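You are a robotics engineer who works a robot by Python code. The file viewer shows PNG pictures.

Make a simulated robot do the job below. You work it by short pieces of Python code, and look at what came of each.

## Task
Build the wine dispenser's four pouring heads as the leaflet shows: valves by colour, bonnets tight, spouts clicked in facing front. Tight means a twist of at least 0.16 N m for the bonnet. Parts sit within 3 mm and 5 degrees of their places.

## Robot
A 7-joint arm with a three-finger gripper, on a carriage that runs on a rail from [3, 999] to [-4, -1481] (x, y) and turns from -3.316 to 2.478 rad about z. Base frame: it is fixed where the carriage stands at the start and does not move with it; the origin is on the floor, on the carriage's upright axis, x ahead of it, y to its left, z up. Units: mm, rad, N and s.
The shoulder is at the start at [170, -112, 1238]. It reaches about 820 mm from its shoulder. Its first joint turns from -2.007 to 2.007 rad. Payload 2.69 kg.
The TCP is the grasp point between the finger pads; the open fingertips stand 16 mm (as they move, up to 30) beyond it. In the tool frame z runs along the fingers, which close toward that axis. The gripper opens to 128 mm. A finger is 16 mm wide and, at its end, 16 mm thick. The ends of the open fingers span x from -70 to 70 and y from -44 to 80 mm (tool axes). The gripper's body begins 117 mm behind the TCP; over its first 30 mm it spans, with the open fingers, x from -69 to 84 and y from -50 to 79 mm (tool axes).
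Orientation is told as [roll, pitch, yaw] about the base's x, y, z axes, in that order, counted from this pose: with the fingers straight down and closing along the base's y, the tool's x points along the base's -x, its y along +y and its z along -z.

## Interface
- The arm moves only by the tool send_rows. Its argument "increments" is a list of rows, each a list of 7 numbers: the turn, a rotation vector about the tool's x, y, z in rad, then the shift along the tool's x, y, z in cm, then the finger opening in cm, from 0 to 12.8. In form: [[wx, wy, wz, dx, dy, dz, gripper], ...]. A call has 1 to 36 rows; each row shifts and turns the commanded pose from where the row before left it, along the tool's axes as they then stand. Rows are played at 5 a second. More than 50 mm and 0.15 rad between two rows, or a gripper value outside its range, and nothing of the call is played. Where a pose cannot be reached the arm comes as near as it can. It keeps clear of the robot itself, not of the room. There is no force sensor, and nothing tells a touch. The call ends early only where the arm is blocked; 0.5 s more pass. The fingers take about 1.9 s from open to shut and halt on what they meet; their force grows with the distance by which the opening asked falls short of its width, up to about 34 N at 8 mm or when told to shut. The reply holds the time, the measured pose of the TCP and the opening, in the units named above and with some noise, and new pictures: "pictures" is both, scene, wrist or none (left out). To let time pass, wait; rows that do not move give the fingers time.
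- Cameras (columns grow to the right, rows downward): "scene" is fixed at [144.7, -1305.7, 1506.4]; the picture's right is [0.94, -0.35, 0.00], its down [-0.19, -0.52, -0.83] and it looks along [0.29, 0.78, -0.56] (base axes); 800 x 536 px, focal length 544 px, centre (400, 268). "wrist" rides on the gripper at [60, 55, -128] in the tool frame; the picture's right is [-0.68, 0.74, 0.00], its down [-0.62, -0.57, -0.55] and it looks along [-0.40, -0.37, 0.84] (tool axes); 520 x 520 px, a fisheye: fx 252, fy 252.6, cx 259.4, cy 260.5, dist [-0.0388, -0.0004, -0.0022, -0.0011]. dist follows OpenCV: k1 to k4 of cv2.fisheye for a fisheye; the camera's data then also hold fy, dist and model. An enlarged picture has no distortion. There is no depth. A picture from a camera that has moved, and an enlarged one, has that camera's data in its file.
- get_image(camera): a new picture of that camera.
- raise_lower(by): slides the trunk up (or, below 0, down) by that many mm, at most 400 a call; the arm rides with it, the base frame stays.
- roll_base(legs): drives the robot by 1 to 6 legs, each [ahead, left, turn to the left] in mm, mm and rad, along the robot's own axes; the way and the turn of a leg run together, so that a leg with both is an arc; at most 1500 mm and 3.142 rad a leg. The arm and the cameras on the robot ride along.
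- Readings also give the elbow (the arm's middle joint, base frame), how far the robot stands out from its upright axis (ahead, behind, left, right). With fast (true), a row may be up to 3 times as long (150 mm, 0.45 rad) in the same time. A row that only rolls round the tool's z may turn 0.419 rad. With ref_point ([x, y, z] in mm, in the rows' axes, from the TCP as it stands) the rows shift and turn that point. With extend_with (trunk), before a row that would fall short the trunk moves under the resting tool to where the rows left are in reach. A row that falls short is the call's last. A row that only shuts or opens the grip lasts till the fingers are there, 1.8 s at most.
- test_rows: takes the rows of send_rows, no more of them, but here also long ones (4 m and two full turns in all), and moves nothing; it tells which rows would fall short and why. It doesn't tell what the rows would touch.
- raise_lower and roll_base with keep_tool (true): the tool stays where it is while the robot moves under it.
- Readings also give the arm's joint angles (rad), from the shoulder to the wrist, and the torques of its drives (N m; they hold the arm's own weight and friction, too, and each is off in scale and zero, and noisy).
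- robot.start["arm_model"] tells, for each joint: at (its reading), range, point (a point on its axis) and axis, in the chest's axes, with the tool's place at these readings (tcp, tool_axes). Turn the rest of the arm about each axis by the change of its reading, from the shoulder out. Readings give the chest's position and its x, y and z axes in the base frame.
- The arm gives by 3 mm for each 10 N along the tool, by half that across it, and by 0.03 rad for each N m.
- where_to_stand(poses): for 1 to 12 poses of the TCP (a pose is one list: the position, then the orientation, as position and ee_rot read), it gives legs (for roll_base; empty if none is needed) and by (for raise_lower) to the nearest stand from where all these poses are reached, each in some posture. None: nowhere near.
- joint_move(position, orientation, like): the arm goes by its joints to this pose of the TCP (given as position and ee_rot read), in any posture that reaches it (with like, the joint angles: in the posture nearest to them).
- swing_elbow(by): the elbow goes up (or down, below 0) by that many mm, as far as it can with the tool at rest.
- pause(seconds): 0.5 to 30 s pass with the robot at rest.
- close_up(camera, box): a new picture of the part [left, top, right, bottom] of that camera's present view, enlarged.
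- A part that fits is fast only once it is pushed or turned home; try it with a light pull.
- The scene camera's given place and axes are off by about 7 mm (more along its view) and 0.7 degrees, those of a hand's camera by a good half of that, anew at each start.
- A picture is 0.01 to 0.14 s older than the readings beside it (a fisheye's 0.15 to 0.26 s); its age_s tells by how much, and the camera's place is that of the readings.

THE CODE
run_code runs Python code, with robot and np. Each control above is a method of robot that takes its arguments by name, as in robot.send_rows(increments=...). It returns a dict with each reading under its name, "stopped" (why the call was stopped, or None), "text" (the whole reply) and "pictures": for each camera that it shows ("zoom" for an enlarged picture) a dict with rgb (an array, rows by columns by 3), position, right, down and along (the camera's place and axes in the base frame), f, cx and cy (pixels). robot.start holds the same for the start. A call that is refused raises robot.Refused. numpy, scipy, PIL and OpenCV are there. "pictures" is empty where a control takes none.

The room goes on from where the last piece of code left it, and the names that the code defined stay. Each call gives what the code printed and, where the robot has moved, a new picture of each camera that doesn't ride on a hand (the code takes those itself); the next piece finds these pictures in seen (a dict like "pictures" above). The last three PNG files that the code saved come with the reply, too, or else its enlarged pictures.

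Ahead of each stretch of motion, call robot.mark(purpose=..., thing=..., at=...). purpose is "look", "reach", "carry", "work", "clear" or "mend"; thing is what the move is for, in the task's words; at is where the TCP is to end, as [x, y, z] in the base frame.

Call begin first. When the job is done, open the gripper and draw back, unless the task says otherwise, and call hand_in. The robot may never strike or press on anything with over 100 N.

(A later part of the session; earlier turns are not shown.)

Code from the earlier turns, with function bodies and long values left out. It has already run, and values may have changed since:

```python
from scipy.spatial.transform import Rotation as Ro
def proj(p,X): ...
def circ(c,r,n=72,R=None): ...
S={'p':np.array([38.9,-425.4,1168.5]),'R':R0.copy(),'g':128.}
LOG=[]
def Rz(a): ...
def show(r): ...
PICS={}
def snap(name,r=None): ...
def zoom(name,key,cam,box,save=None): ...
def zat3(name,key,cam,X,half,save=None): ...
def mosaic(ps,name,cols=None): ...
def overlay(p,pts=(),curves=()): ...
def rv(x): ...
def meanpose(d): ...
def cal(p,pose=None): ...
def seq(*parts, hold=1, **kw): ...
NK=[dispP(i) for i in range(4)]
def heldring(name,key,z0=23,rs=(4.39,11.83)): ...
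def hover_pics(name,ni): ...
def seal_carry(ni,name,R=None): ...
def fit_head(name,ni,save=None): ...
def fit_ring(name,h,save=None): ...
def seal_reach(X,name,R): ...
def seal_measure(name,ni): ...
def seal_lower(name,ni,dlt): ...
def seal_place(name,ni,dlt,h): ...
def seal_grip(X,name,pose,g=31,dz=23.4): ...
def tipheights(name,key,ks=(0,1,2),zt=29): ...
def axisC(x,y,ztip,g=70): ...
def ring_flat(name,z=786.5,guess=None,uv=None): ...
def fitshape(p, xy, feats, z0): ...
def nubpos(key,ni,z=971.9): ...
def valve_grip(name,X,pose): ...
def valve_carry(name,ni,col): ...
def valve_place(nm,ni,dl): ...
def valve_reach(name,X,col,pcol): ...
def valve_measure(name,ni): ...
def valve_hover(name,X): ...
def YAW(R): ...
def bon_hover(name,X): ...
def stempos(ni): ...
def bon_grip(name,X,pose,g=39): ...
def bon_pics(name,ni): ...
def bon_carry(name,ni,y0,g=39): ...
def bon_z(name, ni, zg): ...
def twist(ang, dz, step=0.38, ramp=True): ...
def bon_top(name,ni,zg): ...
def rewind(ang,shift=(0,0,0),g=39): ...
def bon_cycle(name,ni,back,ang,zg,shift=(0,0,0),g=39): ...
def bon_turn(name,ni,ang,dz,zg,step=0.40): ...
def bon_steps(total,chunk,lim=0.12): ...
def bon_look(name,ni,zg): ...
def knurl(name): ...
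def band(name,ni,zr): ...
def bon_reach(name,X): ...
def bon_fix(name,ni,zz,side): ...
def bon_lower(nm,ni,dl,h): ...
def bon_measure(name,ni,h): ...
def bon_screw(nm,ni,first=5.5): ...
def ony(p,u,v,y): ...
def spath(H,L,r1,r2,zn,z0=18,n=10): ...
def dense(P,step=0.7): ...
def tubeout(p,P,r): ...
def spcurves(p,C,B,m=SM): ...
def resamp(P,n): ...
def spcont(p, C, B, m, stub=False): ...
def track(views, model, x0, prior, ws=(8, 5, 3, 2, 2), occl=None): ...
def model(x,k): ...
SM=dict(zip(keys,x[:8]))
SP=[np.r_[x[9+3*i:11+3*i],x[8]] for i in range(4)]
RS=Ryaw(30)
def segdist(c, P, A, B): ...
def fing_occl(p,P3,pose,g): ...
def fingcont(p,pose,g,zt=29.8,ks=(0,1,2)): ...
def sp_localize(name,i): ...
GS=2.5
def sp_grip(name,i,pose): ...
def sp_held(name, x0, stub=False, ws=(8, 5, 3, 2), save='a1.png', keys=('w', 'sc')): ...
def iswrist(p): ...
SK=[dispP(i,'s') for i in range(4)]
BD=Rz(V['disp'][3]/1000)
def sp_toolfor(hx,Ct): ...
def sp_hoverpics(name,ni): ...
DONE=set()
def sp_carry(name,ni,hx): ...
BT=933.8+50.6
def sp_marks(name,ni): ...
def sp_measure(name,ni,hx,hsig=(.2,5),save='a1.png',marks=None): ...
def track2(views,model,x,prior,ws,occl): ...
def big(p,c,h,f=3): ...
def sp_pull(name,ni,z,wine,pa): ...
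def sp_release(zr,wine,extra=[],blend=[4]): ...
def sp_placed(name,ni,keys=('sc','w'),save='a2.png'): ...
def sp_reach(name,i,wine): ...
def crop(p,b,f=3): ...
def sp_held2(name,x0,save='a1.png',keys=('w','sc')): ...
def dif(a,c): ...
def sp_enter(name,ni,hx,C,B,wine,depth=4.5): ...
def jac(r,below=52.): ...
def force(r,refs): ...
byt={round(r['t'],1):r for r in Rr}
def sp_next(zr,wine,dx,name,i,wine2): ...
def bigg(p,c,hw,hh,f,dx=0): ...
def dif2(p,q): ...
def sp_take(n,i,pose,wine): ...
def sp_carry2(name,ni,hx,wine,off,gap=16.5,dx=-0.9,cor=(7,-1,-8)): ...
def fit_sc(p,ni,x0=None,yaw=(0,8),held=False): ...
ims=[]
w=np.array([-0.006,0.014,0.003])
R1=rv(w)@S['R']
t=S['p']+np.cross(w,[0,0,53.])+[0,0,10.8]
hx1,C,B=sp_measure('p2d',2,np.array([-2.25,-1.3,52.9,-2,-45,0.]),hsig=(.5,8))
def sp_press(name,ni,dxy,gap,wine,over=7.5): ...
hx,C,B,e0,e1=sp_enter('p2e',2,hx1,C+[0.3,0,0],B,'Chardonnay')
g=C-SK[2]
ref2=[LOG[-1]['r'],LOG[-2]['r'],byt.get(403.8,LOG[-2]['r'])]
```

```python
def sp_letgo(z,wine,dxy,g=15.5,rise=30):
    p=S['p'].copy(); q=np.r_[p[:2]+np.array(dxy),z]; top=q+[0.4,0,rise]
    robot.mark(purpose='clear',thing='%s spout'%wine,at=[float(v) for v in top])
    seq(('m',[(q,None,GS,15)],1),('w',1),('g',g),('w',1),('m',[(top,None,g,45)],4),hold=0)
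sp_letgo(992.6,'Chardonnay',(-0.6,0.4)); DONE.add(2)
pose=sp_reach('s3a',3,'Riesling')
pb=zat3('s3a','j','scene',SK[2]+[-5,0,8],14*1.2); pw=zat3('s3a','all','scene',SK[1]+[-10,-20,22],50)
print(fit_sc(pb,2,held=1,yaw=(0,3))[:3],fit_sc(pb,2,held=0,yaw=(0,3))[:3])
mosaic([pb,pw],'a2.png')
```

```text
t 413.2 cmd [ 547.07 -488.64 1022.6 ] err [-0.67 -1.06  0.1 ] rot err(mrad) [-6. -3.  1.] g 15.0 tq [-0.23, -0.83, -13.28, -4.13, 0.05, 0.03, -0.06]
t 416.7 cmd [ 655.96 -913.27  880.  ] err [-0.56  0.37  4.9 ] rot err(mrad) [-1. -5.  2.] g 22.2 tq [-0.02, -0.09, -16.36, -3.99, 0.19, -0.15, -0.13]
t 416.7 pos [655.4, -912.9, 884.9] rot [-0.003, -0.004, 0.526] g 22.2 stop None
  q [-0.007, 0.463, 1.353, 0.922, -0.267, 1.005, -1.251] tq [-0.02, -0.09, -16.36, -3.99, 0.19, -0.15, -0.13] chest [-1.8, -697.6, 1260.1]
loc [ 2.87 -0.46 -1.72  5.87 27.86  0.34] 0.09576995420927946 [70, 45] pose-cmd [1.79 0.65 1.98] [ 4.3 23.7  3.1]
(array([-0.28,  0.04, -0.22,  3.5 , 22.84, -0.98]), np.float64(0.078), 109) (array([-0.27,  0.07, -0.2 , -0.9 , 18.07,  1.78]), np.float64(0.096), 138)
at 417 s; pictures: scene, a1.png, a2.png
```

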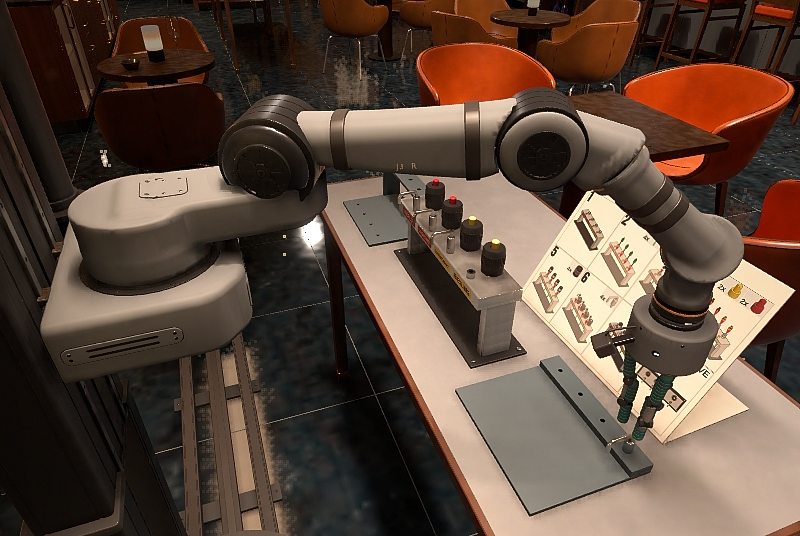

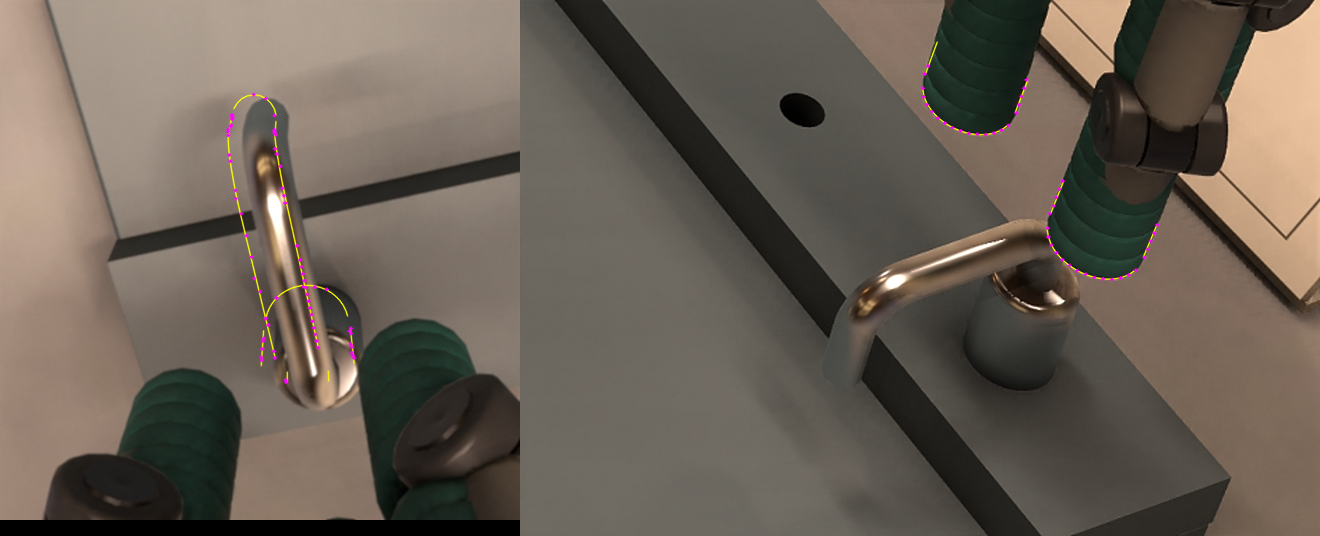

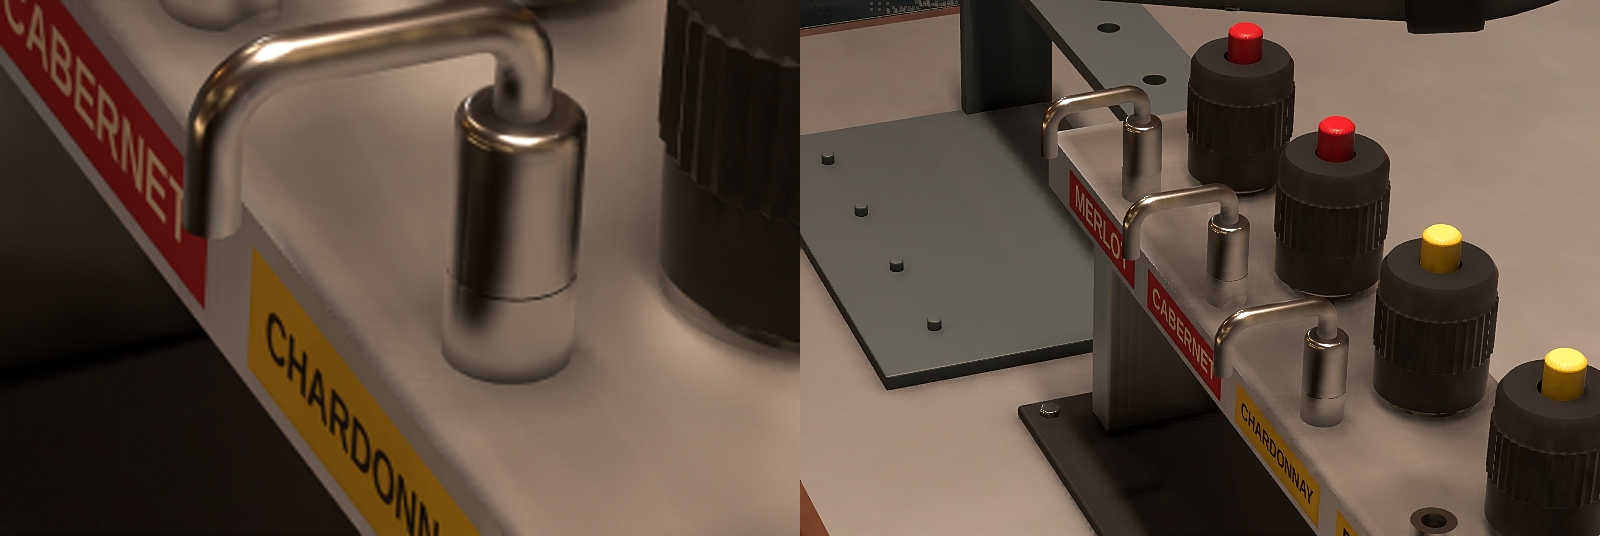

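```python
def sp_localize2(name,i,starts=((0,0,0),(0,1.5,0),(0,-1.5,0),(1.5,0,0),(-1.5,0,0))):
    d=PICS[name]; P0,R0_=meanpose(d); X=SP[i]; pw=cal(d['w'],(P0,R0_)); ps=cal(d['sc'])
    def model(x,k):
        dR=rv(x[3:6]/1000); cs=lambda v: spcont(v,X+x[6:9],Rz(-.002+x[9]/1000),SM)
        if k==0: return [(c-(P0+x[:3]))@dR+P0 for c in cs(pw)]
        return fingcont(ps,(P0+x[:3],dR@R0_),d['g'],ks=(0,1))+cs(ps)
    def occ(p,P3,k,x):
        o=fing_occl(p,P3,(P0,R0_),d['g'])
        if k==1: o[:48]=False
        return o
    best=None
    for s in starts:
        x,es,med=track2([pw,ps],model,np.r_[s,np.zeros(7)],np.r_[[1.2]*3,[1.2]*3,.6,.6,.2,15],(9,6,3,2),occ)
        n=sum(len(e) for e in es); print(x.round(2),round(med,3),[len(e) for e in es])
        if best is None or n>best[0]: best=(n,x,es)
    n,x,es=best
    d['pose']=(P0+x[:3]-x[6:9],rv(x[3:6]/1000)@R0_); print('pose-cmd',d['pose'][0]-d['cmd'][0],(Ro.from_matrix(d['pose'][1]@d['cmd'][1].T).as_rotvec()*1000).round(1))
    mosaic([overlay(p,[e],[proj(p,c) for c in model(x,k)]) for k,(p,e) in enumerate(zip([pw,ps],es))],'a1.png'); return d['pose']
snap('s3e'); zat3('s3e','w','wrist',SP[3]+[-15,0,18],50); zat3('s3e','sc','scene',SP[3]+[-15,0,30],32)
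pose=sp_localize2('s3e',3)
```

```text
[ 2.24 -0.29 -1.49  0.68  0.16  0.13 -0.09 -0.05  0.11  1.72] 0.074 [49, 192]
[ 0.01  1.09  0.17  0.25 -0.16 -0.06 -0.03  0.01  0.02  2.14] 0.077 [72, 158]
[ 0.09 -1.87  1.24 -0.1   1.44  0.02  0.05  0.03 -0.01  1.82] 0.078 [136, 196]
[ 1.91 -0.52 -1.09  0.61  0.48  0.17 -0.06 -0.04  0.09  1.51] 0.08 [68, 193]
[-1.44  0.48 -0.43 -0.06 -0.11  0.18 -0.01  0.02  0.    2.  ] 0.081 [46, 163]
pose-cmd [-1.04 -0.78  4.96] [-1.7 -2.8  2.8]
at 417 s; pictures: a1.png
```

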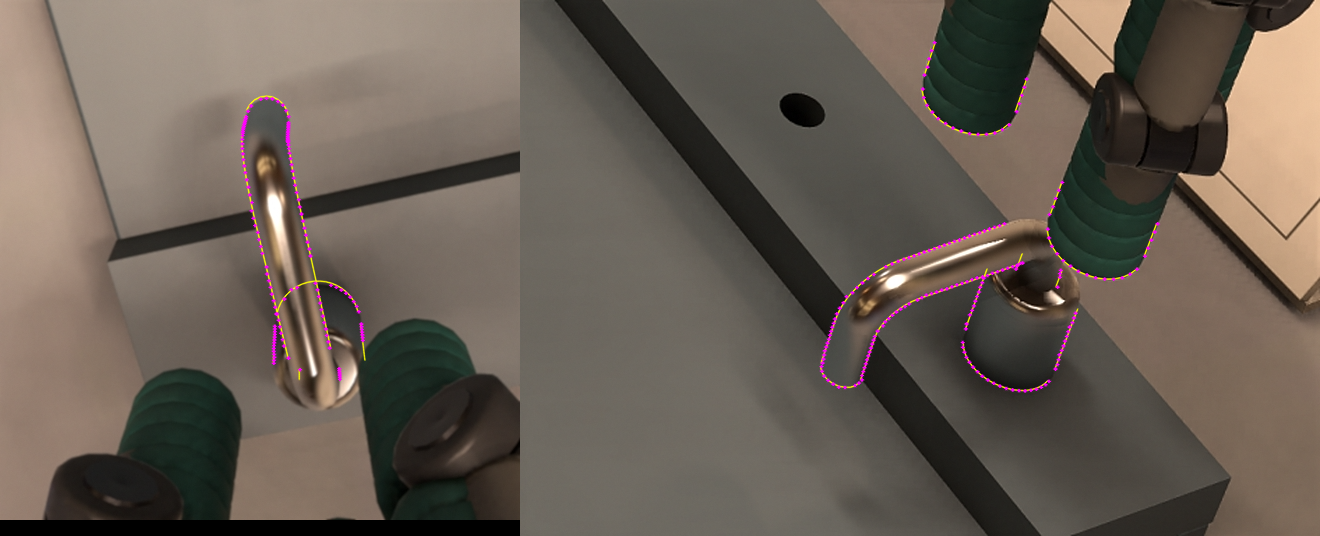

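```python
pose=(pose[0]-[0,0,0.5],pose[1])
hx,C,B=sp_take('s3',3,pose,'Riesling')
```

```text
t 419.0 cmd [ 656.83 -912.46  845.85] err [0.47 1.66 2.35] rot err(mrad) [ 0. -4.  4.] g 14.9 tq [0.41, -0.41, -16.77, -4.32, 0.02, -0.06, -0.08]
t 419.0 pos [657.3, -910.8, 848.2] rot [-0.002, -0.004, 0.528] g 14.9 stop None
  q [0.037, 0.403, 1.468, 0.822, -0.262, 0.99, -1.23] tq [0.41, -0.41, -16.77, -4.32, 0.02, -0.06, -0.08] chest [-1.6, -697.7, 1260.1]
Traceback (most recent call last):
  File "code131", line 2, in <module>
    hx,C,B=sp_take('s3',3,pose,'Riesling')
           ~~~~~~~^^^^^^^^^^^^^^^^^^^^^^^^
  File "code122", line 5, in sp_take
    assert 7.5<d['g']<10.5
           ^^^^^^^^^^^^^^^
AssertionError
at 419 s; pictures: scene, a2.png
```

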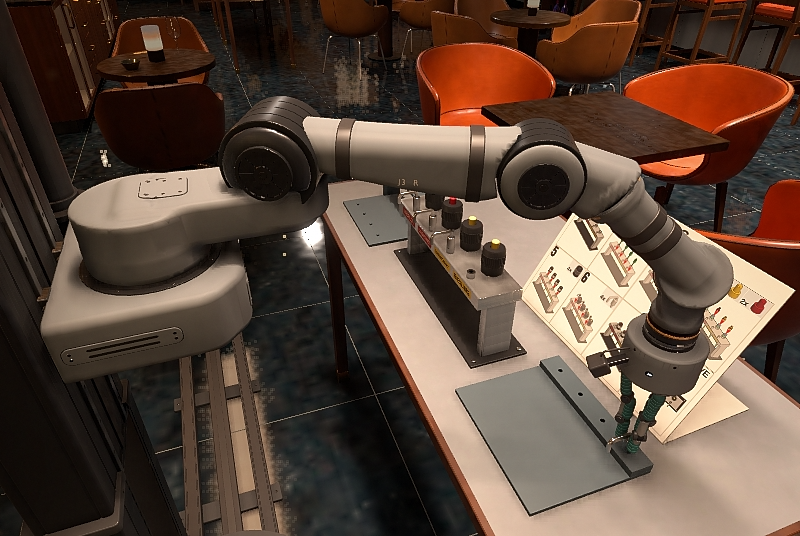

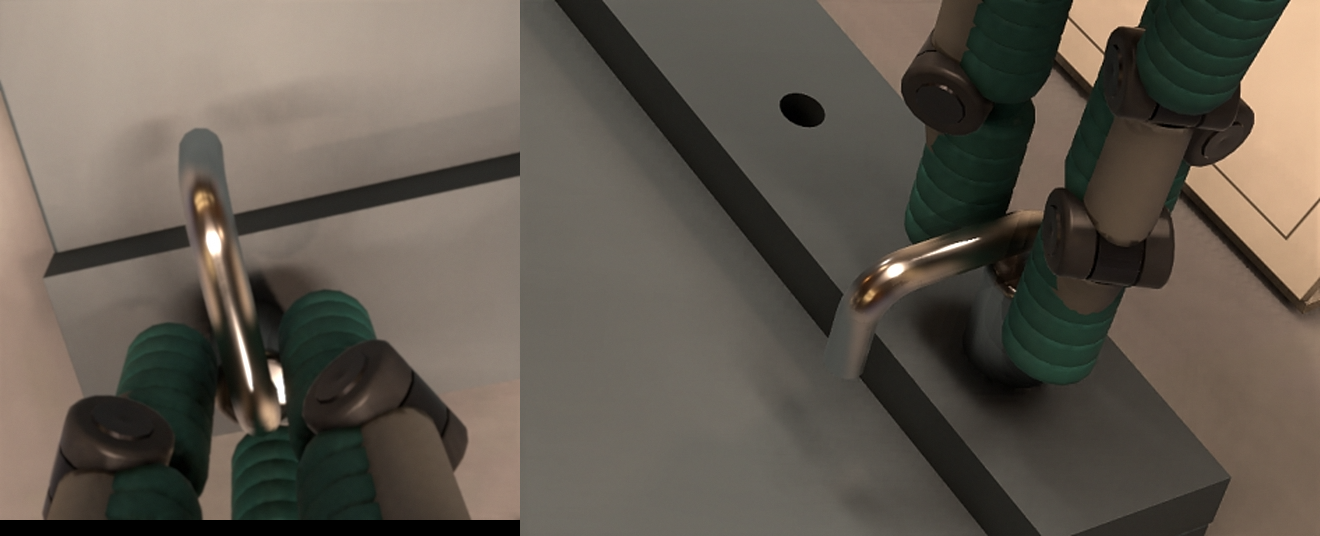

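```python
snap('s3f'); zoom('s3f','w','wrist',[205,150,325,270]); zat3('s3f','sc','scene',SP[3]+[-15,0,30],32)
for x0 in ([0,0,49,0,30,8],[0,0,48,0,15,0],[1,0,49,0,45,8]):
    h_,C,B=sp_held2('s3f',np.array(x0,float),'a1.png')
d=PICS['s3f']; print(meanpose(d)[0],d['cmd'][0],SP[3])
for n in ('p0g','s1b','s2b'):
    print(n); sp_held2(n,np.array([-0.5,-0.2,52.0,0,12,8.]),None); print(meanpose(PICS[n])[0],PICS[n]['cmd'][0])
```

```text
in hand [  0.17   0.01  48.01 -19.77  23.59   9.28] hand [ 0.64 -1.04 -0.04  0.08 -0.07  0.02] res 0.073 [96, 130] | spout [ 657.95 -912.58  800.09] turn(mrad) [-20.  20.  12.]
in hand [  0.06   0.09  47.93 -17.4   20.97  10.68] hand [ 0.66 -1.02 -0.08  0.04 -0.02  0.05] res 0.074 [96, 132] | spout [ 658.02 -912.45  800.14] turn(mrad) [-18.  18.  14.]
in hand [  1.07   0.73  49.25 -17.02  74.47  12.38] hand [ 0.6  -1.05 -0.02  0.01  0.04  0.18] res 0.096 [92, 131] | spout [ 656.76 -912.42  798.86] turn(mrad) [-17.  71.  16.]
[ 657.29 -911.47  848.14] [ 656.83 -912.46  845.85] [ 657.96 -913.27  799.1 ]
p0g
in hand [-0.87 -0.58 52.31  3.17 19.19  5.95] hand [ 0.22 -0.09  0.59 -0.05  0.15  0.04] res 0.066 [83, 150] | spout [ 658.06 -733.    799.3 ] turn(mrad) [-1. 15. 10.]
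[ 656.56 -732.63  851.01] [ 656.03 -733.14  846.89]
s1b
in hand [ 0.16 -0.07 53.17 -0.64 24.27  9.96] hand [ 1.44 -0.28  1.23 -0.01  0.05  0.01] res 0.072 [81, 148] | spout [ 658.42 -792.25  798.29] turn(mrad) [-2. 20. 15.]
[ 656.86 -791.76  850.23] [ 656.47 -793.37  847.4 ]
s2b
in hand [ -1.2   -1.15  52.74  -6.46   4.17 -11.64] hand [ 0.34 -0.43  0.37 -0.03 -0.03  0.01] res 0.062 [78, 123] | spout [ 657.92 -852.95  799.03] turn(mrad) [-5. -2. -8.]
[ 655.65 -852.22  851.39] [ 653.85 -853.74  847.17]
at 419 s; pictures: a1.png
```

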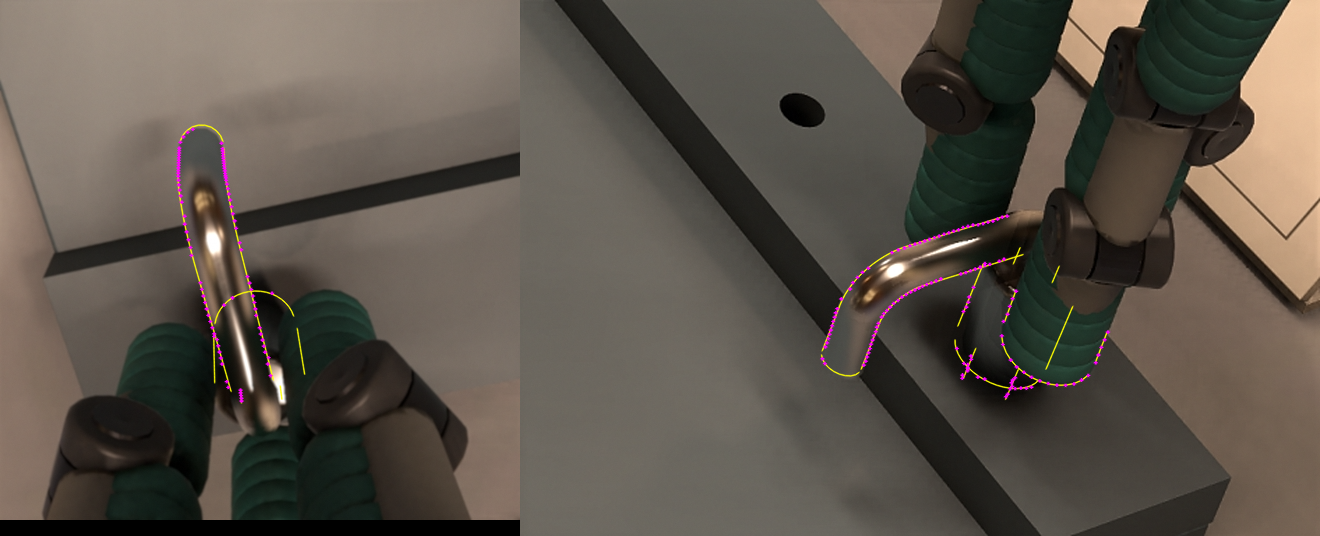

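```python
t=S['p']+[-0.3,-0.3,3.6]
robot.mark(purpose='mend',thing='grip the Riesling spout anew, by its pipe',at=[float(v) for v in t])
seq(('g',19.5),('m',[(t,None,19.5,15)],1),('w',1),('g',GS),hold=2); show(LOG[-1]['r'])
d=snap('s3g'); zoom('s3g','w','wrist',[205,150,325,270]); zat3('s3g','sc','scene',SP[3]+[-15,0,30],32)
sp_held2('s3g',np.array([-0.5,-0.2,52.0,0,15,8.]),'a2.png')
assert 7.5<d['g']<10.5
robot.mark(purpose='carry',thing='spout for the Riesling head',at=[float(SK[3][0]-2),float(SK[3][1]),992.])
seq(('m',[(S['p']+[0.3,0,14],None,GS,20),(S['p']+[0,0,40],None,GS,60)],3),hold=2); show(LOG[-1]['r'])
snap('s3h'); zoom('s3h','w','wrist',[205,150,325,270]); zat3('s3h','sc','scene',SP[3]+[-15,0,52],28)
hx,C,B=sp_held2('s3h',np.array([-0.5,-0.2,52.5,0,12,8.]))
```

```text
t 421.2 cmd [ 656.53 -912.76  849.45] err [-0.33  0.76  2.05] rot err(mrad) [-2. -3.  2.] g 9.2 tq [-0.49, -1.24, -16.99, -4.58, 0.34, -0.06, -0.05]
t 421.2 pos [656.2, -912.0, 851.5] rot [-0.003, -0.002, 0.526] g 9.2 stop None
  q [0.031, 0.41, 1.456, 0.836, -0.264, 0.988, -1.23] tq [-0.49, -1.24, -16.99, -4.58, 0.34, -0.06, -0.05] chest [-1.7, -697.8, 1260.1]
in hand [-0.16  0.61 54.22 -0.04 40.48 37.04] hand [ 1.01 -0.45  0.61 -0.02  0.01  0.24] res 0.088 [72, 139] | spout [ 657.87 -911.35  797.78] turn(mrad) [-1. 38. 41.]
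t 422.5 cmd [ 656.53 -912.76  889.45] err [-0.33  1.36  3.25] rot err(mrad) [-1. -5.  4.] g 9.2 tq [0.68, -0.94, -16.66, -4.59, 0.02, -0.02, -0.1]
t 422.5 pos [656.2, -911.4, 892.7] rot [-0.003, -0.004, 0.528] g 9.2 stop None
  q [0.005, 0.445, 1.332, 0.934, -0.271, 1.018, -1.251] tq [0.68, -0.94, -16.66, -4.59, 0.02, -0.02, -0.1] chest [-1.7, -697.6, 1260.1]
in hand [ -1.07  -0.93  53.04  -5.8  -14.38  17.76] hand [ 0.34 -0.27  0.08  0.17 -0.03  0.04] res 0.077 [93, 80] | spout [ 658.   -911.8   839.19] turn(mrad) [ -7. -19.  21.]
at 423 s; pictures: scene, a2.png, a1.png
```

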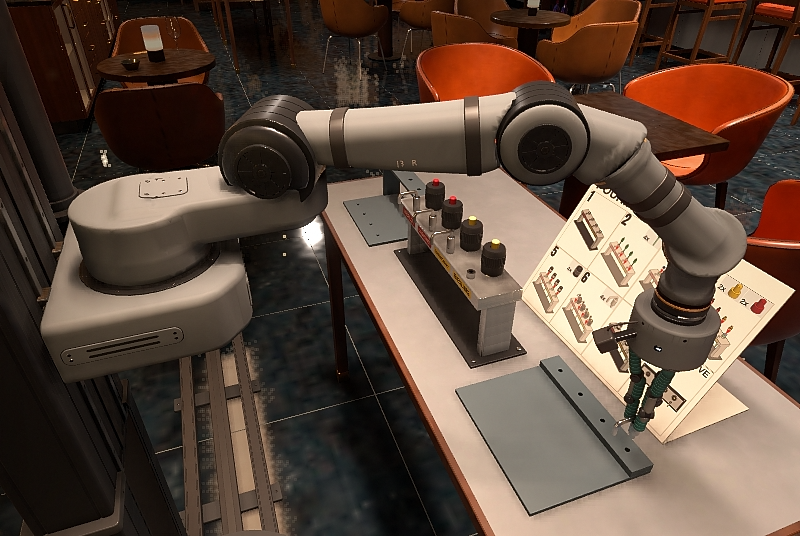

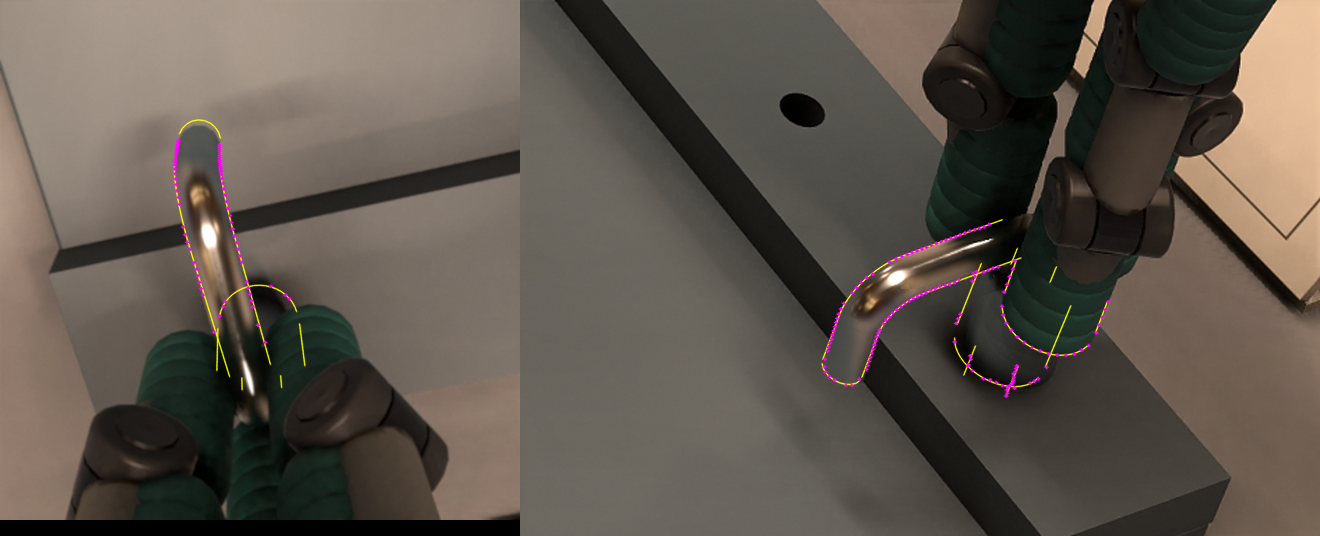

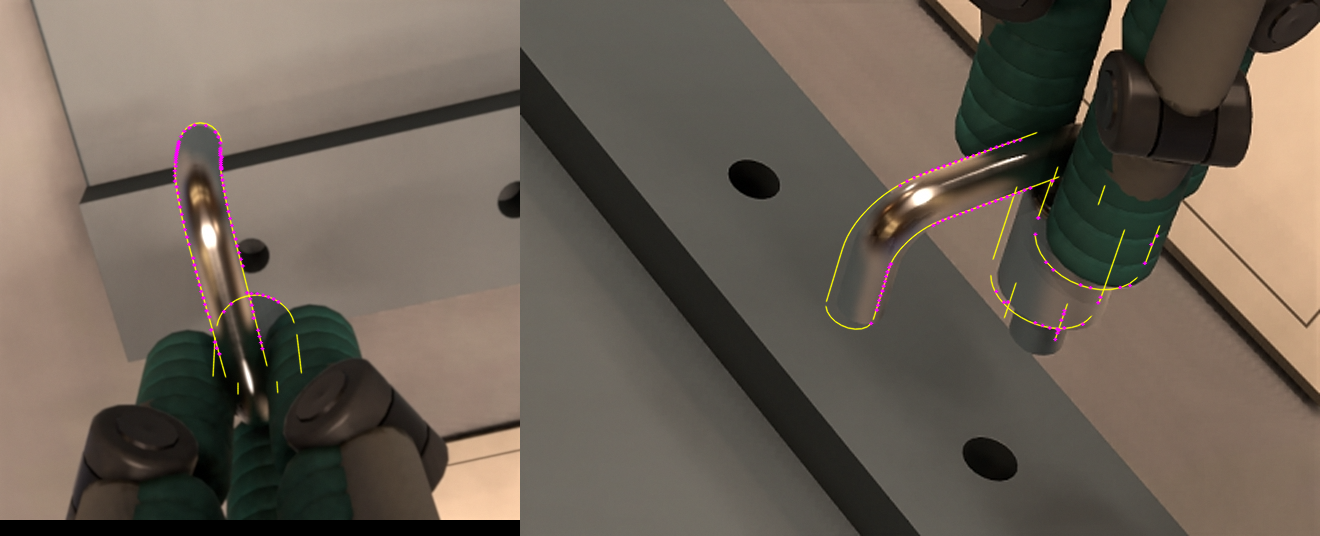

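```python
def sp_held3(name,x0,starts=((0,0,0),(2,0,0),(1.5,-1.5,0),(2,0,1.5),(0,-2,0),(-2,0,0)),save='a1.png',keys=('w','sc')):
    d=PICS[name]; P0,R0_=meanpose(d); views=[cal(d[k],(P0,R0_)) for k in keys]; Bt=RS.T; x00=np.r_[x0,np.zeros(6)]
    def poses(x):
        dR=rv(x[9:12]/1000); P_=P0+x[6:9]; R_=dR@R0_
        return P_,R_,dR,P_+R_@x[:3],R_@Bt@rv(x[3:6]/1000)
    def model(dx,k):
        x=x00+dx; P_,R_,dR,C,B=poses(x)
        if iswrist(views[k]): return spcont(views[k],P0+R0_@x[:3],R0_@Bt@rv(x[3:6]/1000),SM)
        return spcont(views[k],C,B,SM,True)+fingcont(views[k],(P_,R_),d['g'],29.6,ks=(1,))
    def occ(p,P3,k,x):
        o=fing_occl(p,P3,(P0,R0_),d['g'])
        if not iswrist(p): o[-24:]=False
        return o
    res=[]
    for s in starts:
        dx,es,med=track2(views,model,np.r_[np.zeros(6),s,0,0,0],np.r_[1.5,1.5,1.5,30,30,30,[1.3]*3,[1.]*3],(8,5,3,2),occ); res.append((sum(len(e) for e in es),dx,es,med))
    n,dx,es,med=max(res,key=lambda r:r[0]); x=x00+dx; print([r[0] for r in res])
    P_,R_,dR,C,B=poses(x); print('in hand',x[:6],'hand',x[6:],'res',round(med,3),[len(e) for e in es],'| spout',C,'turn(mrad)',(Ro.from_matrix(B).as_rotvec()*1000).round(0))
    if save: mosaic([overlay(p,[e],[proj(p,c) for c in model(dx,k)]) for k,(p,e) in enumerate(zip(views,es))],save)
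    return x[:6],C,B
hx,C,B=sp_held3('s3h',np.array([-0.3,-0.4,53,0,12,10.]))
```

```text
[172, 244, 244, 199, 192, 173]
in hand [ -0.48  -0.98  53.52 -15.77  13.87  16.48] hand [ 1.22 -0.98  1.09  0.01  0.23  0.2 ] res 0.063 [90, 154] | spout [ 658.38 -912.87  839.72] turn(mrad) [-17.  10.  20.]
at 423 s; pictures: a1.png
```

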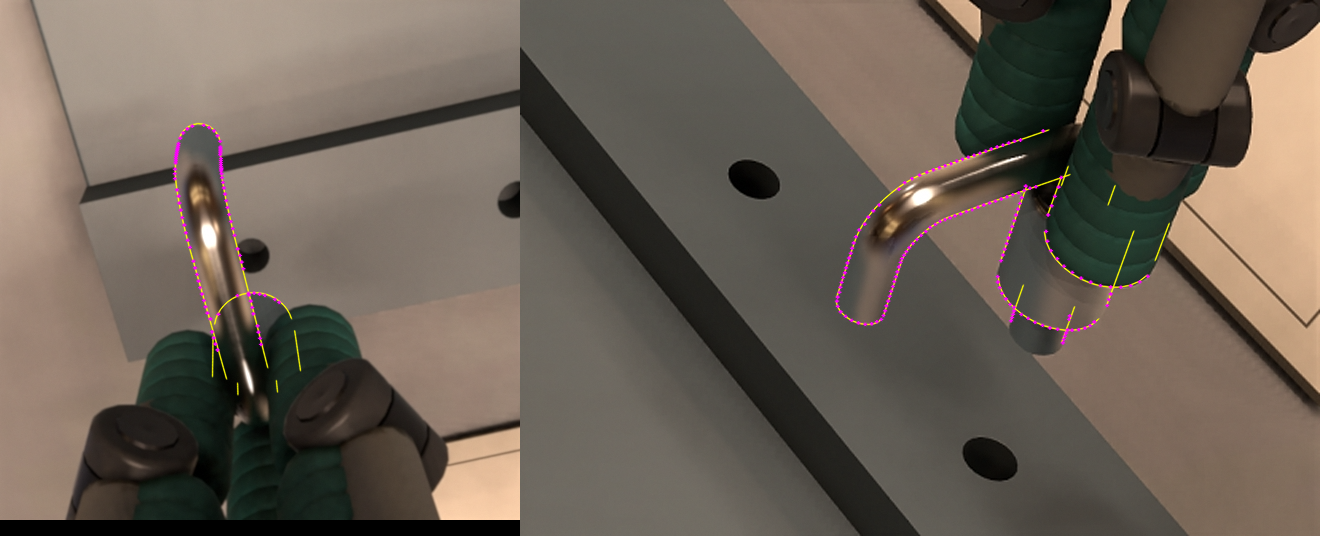

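```python
hx=np.array([-0.3,-0.4,51.2,-12,12,19.])
hx1,C,B=sp_carry2('p3a',3,hx,'Riesling',(-0.9,1.7,-0.3),gap=17,dx=-0.5,cor=(4,12,-5))
```

```text
t 425.8 cmd [ 545.11 -579.55 1009.5 ] err [-1.61  1.75  0.5 ] rot err(mrad) [-3.  0.  3.] g 9.2 tq [0.27, -0.55, -13.24, -3.25, 0.17, -0.1, -0.14]
t 425.8 pos [543.5, -577.8, 1010.0] rot [0.011, -0.006, 0.501] g 9.2 stop None
  q [-0.848, 0.853, 0.71, 1.798, -0.168, 0.735, -0.714] tq [0.27, -0.55, -13.24, -3.25, 0.17, -0.1, -0.14] chest [-2.0, -697.2, 1263.8]
 stage 0 hand [ 1.11  0.35 -0.88  0.05 -0.15  1.07] in hand [ -0.3  -0.4  51.2 -12.   12.   19. ] res 0.084 [39, 15] tip-socket [-1.94  0.03  6.3 ]
 stage 1 hand [ 1.02  0.29 -0.74 -0.18 -0.21  0.95] in hand [ -0.45  -0.59  51.39 -12.49   6.72  17.3 ] res 0.063 [38, 137, 96] tip-socket [-1.75 -0.13  6.25]
bottom - socket [-1.67 -0.14 17.42] turn(mrad) [ 1.  7. -1.] pose-cmd [-1.68  1.59  0.31]
at 426 s; pictures: scene, a1.png
```

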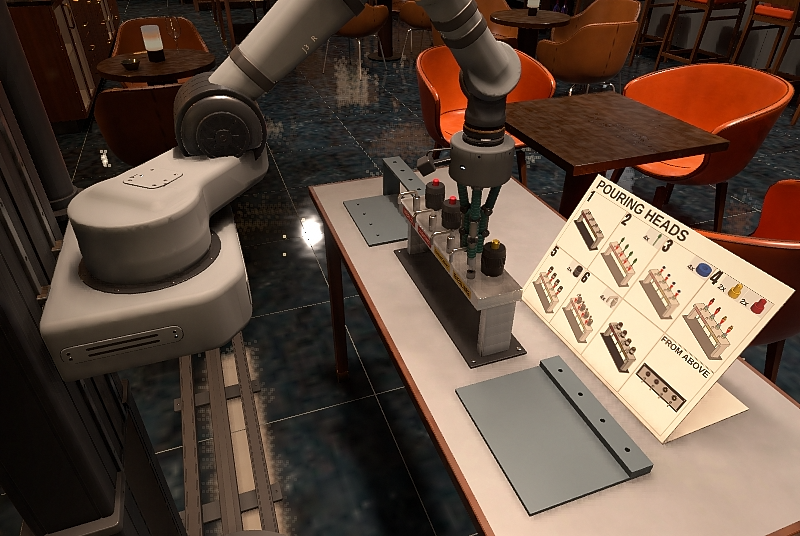

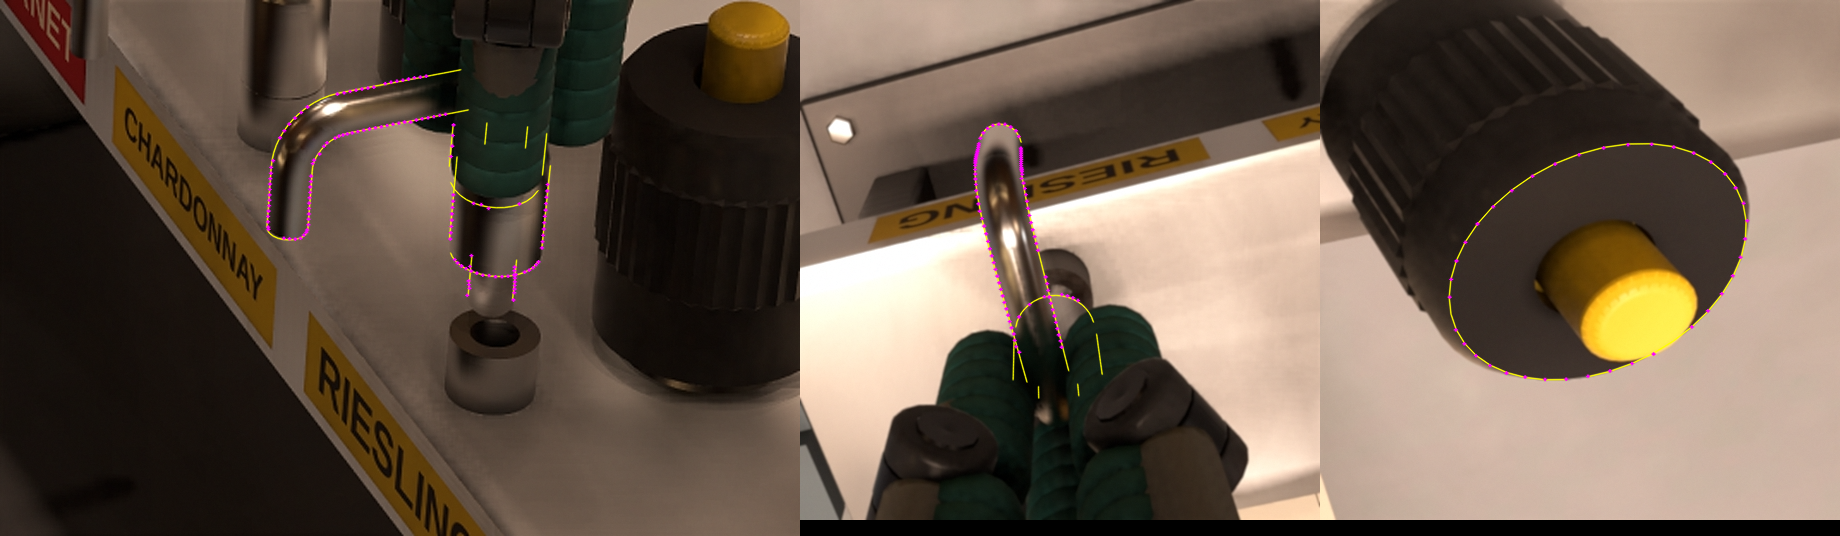

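```python
hx,C,B,e0,e1=sp_enter('p3b',3,hx1,C+[0.55,0,0],B,'Riesling'); g=C-SK[3]; print(e0,e1,g)
ref3=[LOG[-1]['r'],LOG[-2]['r']]
if g[2]<8.2 and np.linalg.norm(g[:2])<1.2:
    zn,zr,pa=sp_press('p3c',3,((-0.2-g[0])*0.7,-g[1]*0.7),g[2],'Riesling'); F=force(LOG[-1]['r'],ref3)[0]; print(zn,zr,F)
    print(fit_sc(pa,3,held=1,yaw=(0,3))[:3])
    zp=0.5*(zn+1.3)+0.5*(S['p'][2]+(2.6-F[2])/2.1); print(zp-zn)
    sp_pull('p3c',3,zp,'Riesling',pa); print(*force(LOG[-1]['r'],ref3)); print(fit_sc(PICS['p3cb']['j'],3,held=1,yaw=(0,3))[:3])
```

```text
t 426.7 cmd [ 546.4  -579.42  998.76] err [-1.2  -0.18 -0.26] rot err(mrad) [-3.  0.  3.] g 9.2 tq [-0.05, -0.27, -13.4, -3.16, 0.18, -0.19, -0.13]
t 426.7 pos [545.2, -579.6, 998.5] rot [0.011, -0.006, 0.501] g 9.2 stop None
  q [-0.846, 0.852, 0.747, 1.789, -0.159, 0.703, -0.705] tq [-0.05, -0.27, -13.4, -3.16, 0.18, -0.19, -0.13] chest [-2.2, -697.1, 1263.8]
 stage 0 hand [ 0.18  1.11 -1.33 -0.04 -0.19  1.38] in hand [ -0.45  -0.59  51.39 -12.49   6.72  17.3 ] res 0.073 [35, 14] tip-socket [ 0.38  0.32 -6.42]
 stage 1 hand [ 0.07  1.09 -1.22 -0.07 -0.2   1.12] in hand [-0.43 -0.39 51.36 -9.66 10.7  18.43] res 0.057 [33, 132, 93] tip-socket [ 0.11  0.5  -6.29]
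bottom - socket [0.22 0.46 4.88] turn(mrad) [ 4. 10. -1.] pose-cmd [-1.01  1.88 -1.5 ]
0.4975774240521105 -0.25727518080555 [0.22 0.46 4.88]
t 428.0 cmd [ 546.11 -579.74  986.37] err [-0.11  1.94  7.13] rot err(mrad) [-4. -6.  2.] g 9.2 tq [0.7, -0.06, -8.81, -1.68, -0.05, -0.51, -0.1]
t 428.0 pos [546.0, -577.8, 993.5] rot [0.008, -0.011, 0.5] g 9.2 stop None
  q [-0.848, 0.85, 0.764, 1.787, -0.152, 0.682, -0.7] tq [0.7, -0.06, -8.81, -1.68, -0.05, -0.51, -0.1] chest [-3.4, -697.5, 1263.1]
993.8730533505559 993.5 [  1.1  -1.  -12.7]
(array([-0.31,  0.01, -0.38,  1.1 , 22.66, -0.93]), np.float64(0.077), 117)
0.5428571428572013
t 429.1 cmd [ 546.11 -579.74  994.42] err [-0.01  1.94 -0.92] rot err(mrad) [-2. -0.  2.] g 9.2 tq [1.4, 0.51, -15.11, -4.74, -0.18, -0.57, -0.11]
t 429.1 pos [546.1, -577.8, 993.5] rot [0.012, -0.007, 0.5] g 9.2 stop None
  q [-0.846, 0.85, 0.759, 1.791, -0.152, 0.684, -0.703] tq [1.4, 0.51, -15.11, -4.74, -0.18, -0.57, -0.11] chest [-1.2, -699.3, 1262.0]
[ 1.2 -2.1  4. ] [0.3 0.3 0.9] [ 0.1   0.1   0.15 -0.26  0.03  0.04  0.03]
(array([-0.29,  0.01, -0.35,  1.62, 23.53, -1.01]), np.float64(0.075), 117)
at 429 s; pictures: scene, a2.png, a1.png
```

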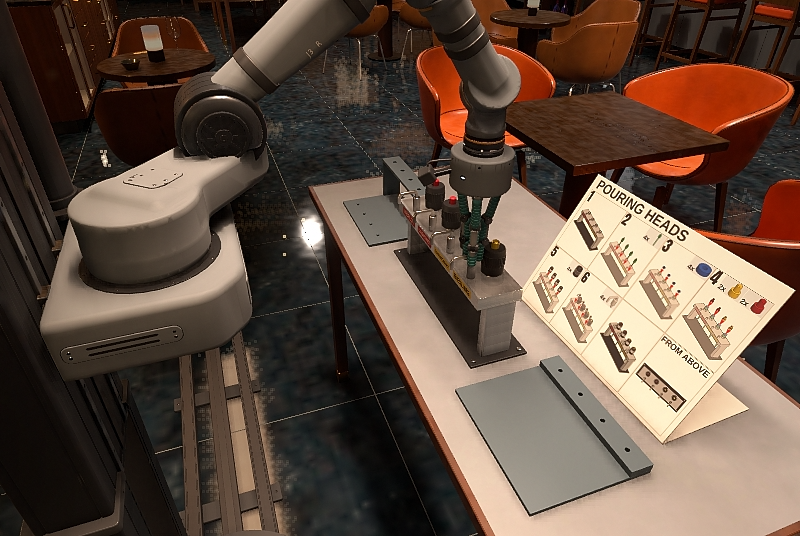

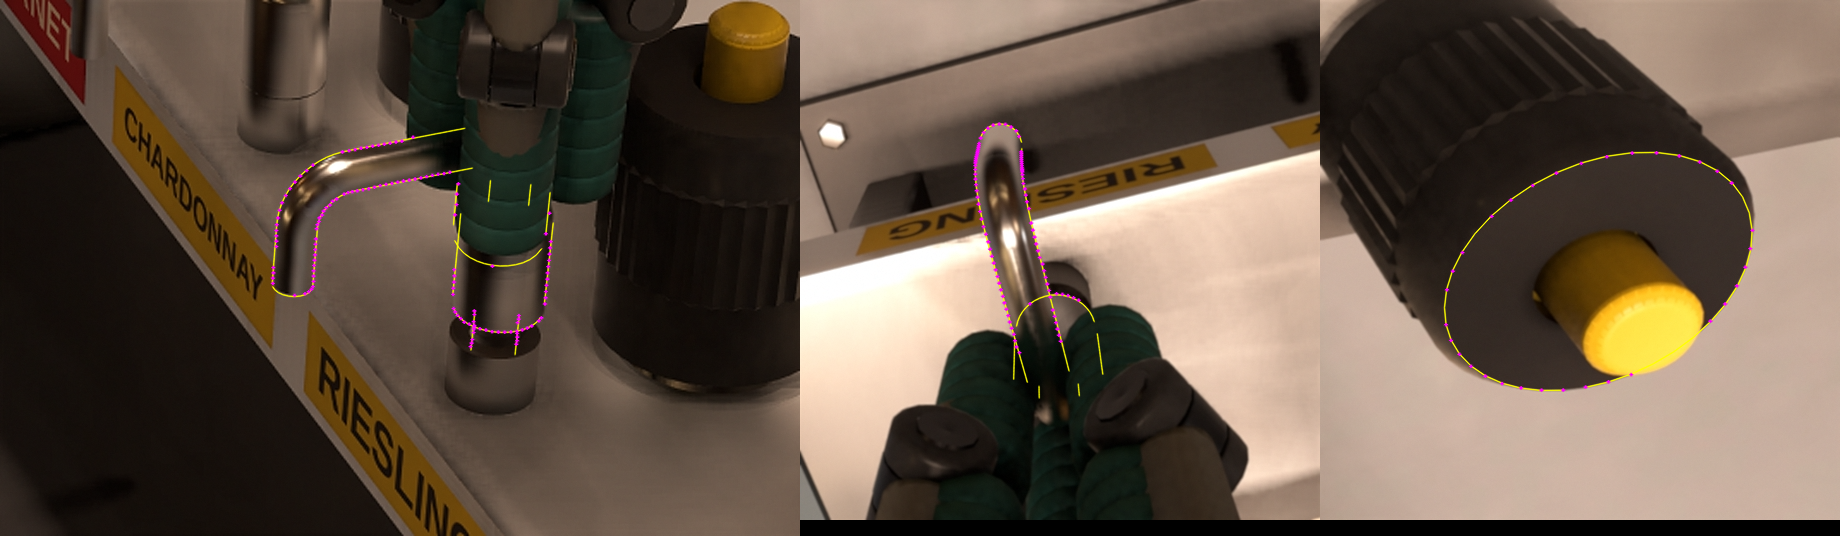

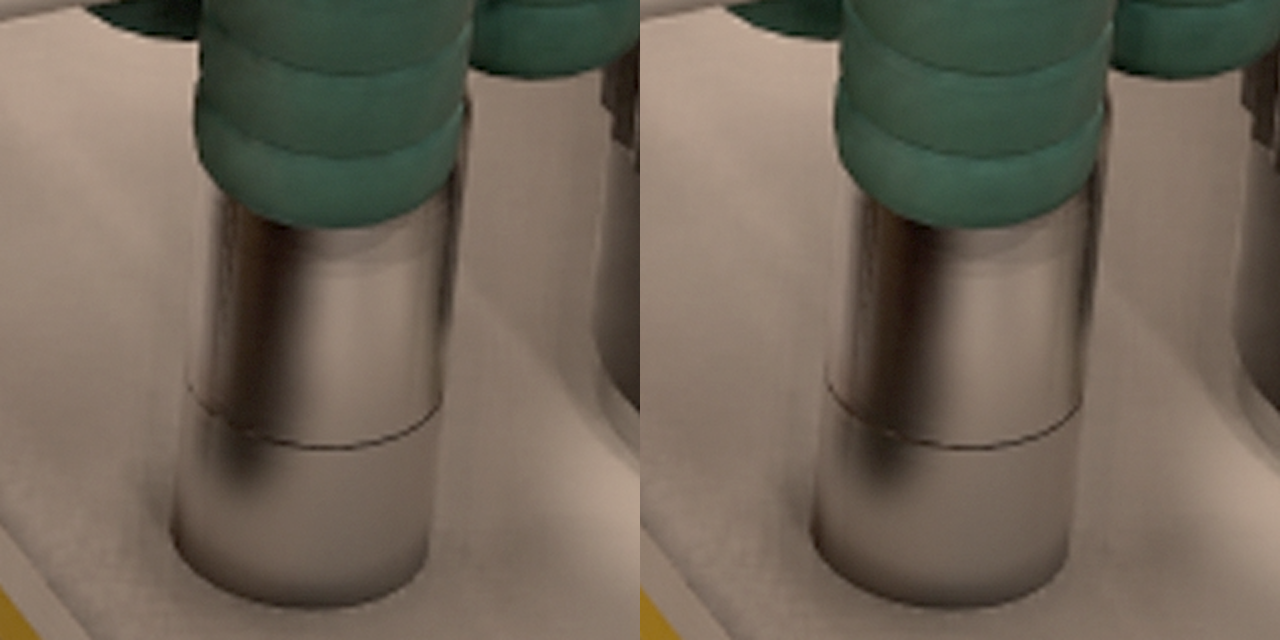

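```python
sp_letgo(991.6,'Riesling',(-1.0,0.6)); DONE.add(3)
RM=rv(np.array([0.004,0.0,-0.016]))@RS
t=SK[0]+[-1.0,0,76]-np.array([-1.6,2.0,-0.3]); p=S['p'].copy()
robot.mark(purpose='mend',thing='grip the Merlot spout again to test and click it in',at=[float(v) for v in t-[0,0,24.4]])
seq(('m',[([p[0],p[1]+10,1036],None,15.5),([t[0],t[1]-20,1036],RM,15.5),(t,RM,15.5,40)],[10,12]),hold=3); show(LOG[-1]['r'])
snap('m0a'); zat3('m0a','w','wrist',SK[0]+[-18,0,22],50); zat3('m0a','sc','scene',SK[0]+[-10,0,28],28); zat3('m0a','b1','wrist',np.r_[NK[1][:2],BT],35)
def m_localize(name,ni,starts=((0,0,0),(0,1.5,0),(0,-1.5,0),(1.5,0,0),(-1.5,0,0)),pitch=-6):
    d=PICS[name]; P0,R0_=meanpose(d); X=SK[ni]; pw=cal(d['w'],(P0,R0_)); ps=cal(d['sc']); pb=cal(d['b1'],(P0,R0_))
    def model(x,k):
        dR=rv(x[3:6]/1000); cs=lambda v: spcont(v,X+x[6:9],BD@rv(np.array([0.003,(pitch+x[10])/1000,x[9]/1000])),SM)
        if k==0: return [(c-(P0+x[:3]))@dR+P0 for c in cs(pw)]
        if k==2: return [(circ(np.r_[NK[1][:2],BT],19.,40)-(P0+x[:3]))@dR+P0]
        return fingcont(ps,(P0+x[:3],dR@R0_),d['g'],27.6,ks=(0,1))+cs(ps)
    def occ(p,P3,k,x):
        o=fing_occl(p,P3,(P0,R0_),d['g'])
        if k==1: o[:48]=False
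        return o
    best=None
    for s in starts:
        x,es,med=track2([pw,ps,pb],model,np.r_[s,np.zeros(8)],np.r_[[1.2]*3,[1.2]*3,.3,.3,.2,15,8],(9,6,3,2),occ)
        n=sum(len(e) for e in es); print(x.round(2),round(med,3),[len(e) for e in es])
        if best is None or n>best[0]: best=(n,x,es)
    n,x,es=best
    d['pose']=(P0+x[:3],rv(x[3:6]/1000)@R0_); print('pose-SK',d['pose'][0]-X,'pose-cmd',d['pose'][0]-d['cmd'][0],(Ro.from_matrix(d['pose'][1]@RS.T).as_rotvec()*1000).round(1))
    mosaic([overlay(p,[e],[proj(p,c) for c in model(x,k)]) for k,(p,e) in enumerate(zip([pw,ps,pb],es))],'a1.png',3); return d['pose']
pose=m_localize('m0a',0)
J=[zat3('m0a','j%d'%i,'scene',SK[i]+[-5,0,8],14*(1+.1*i)) for i in range(4)]
for i in range(4): print(i,fit_sc(J[i],i,held=1,yaw=(0,3))[:3])
mosaic(J,'a2.png',2)
```

```text
t 431.1 cmd [ 545.51 -579.14 1021.6 ] err [-1.01  1.14  0.3 ] rot err(mrad) [-2. -2.  6.] g 14.8 tq [0.53, -1.02, -13.06, -3.81, 0.04, -0.01, -0.1]
t 433.8 cmd [ 546.91 -308.96 1017.31] err [-2.81  1.06 -0.81] rot err(mrad) [-5. -5.  5.] g 15.3 tq [-0.24, -0.21, -16.1, -4.22, 0.18, -0.2, -0.11]
t 433.8 pos [544.1, -307.9, 1016.5] rot [-0.003, -0.004, 0.513] g 15.3 stop None
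  q [-0.942, 0.351, 0.977, 1.171, -0.323, 1.162, -0.236] tq [-0.24, -0.21, -16.1, -4.22, 0.18, -0.2, -0.11] chest [-1.4, -699.7, 1262.1]
[ 0.58 -0.18 -0.66 -1.6  -1.69  2.19 -0.08 -0.48 -0.11 -2.7  -2.81] 0.084 [124, 186, 22]
[ 0.58 -0.18 -0.66 -1.58 -1.7   2.19 -0.08 -0.49 -0.11 -2.95 -2.74] 0.084 [124, 186, 22]
[ 0.14 -1.11 -0.33  0.42  0.35  0.45  0.18  0.19 -0.26  5.5  -8.21] 0.089 [76, 186, 10]
[ 0.58 -0.18 -0.66 -1.6  -1.69  2.19 -0.08 -0.48 -0.12 -2.73 -2.76] 0.084 [124, 186, 22]
[ 0.58 -0.18 -0.65 -1.58 -1.69  2.2  -0.08 -0.48 -0.12 -2.68 -2.79] 0.084 [124, 185, 22]
pose-SK [-2.61 -0.93 74.75] pose-cmd [-3.21  1.07 -1.55] [-2.7 -6.2 -7.5]
0 (array([ 0.07, -0.01, -0.19, 11.42, -6.69,  0.11]), np.float64(0.093), 98)
1 (array([-0.14,  0.02, -0.13,  6.15, 18.49, -1.03]), np.float64(0.075), 105)
2 (array([-0.28,  0.05, -0.18,  5.1 , 20.85, -0.69]), np.float64(0.094), 111)
3 (array([-0.29, -0.02, -0.48, -2.98, 25.84, -1.37]), np.float64(0.071), 113)
at 434 s; pictures: scene, a1.png, a2.png
```

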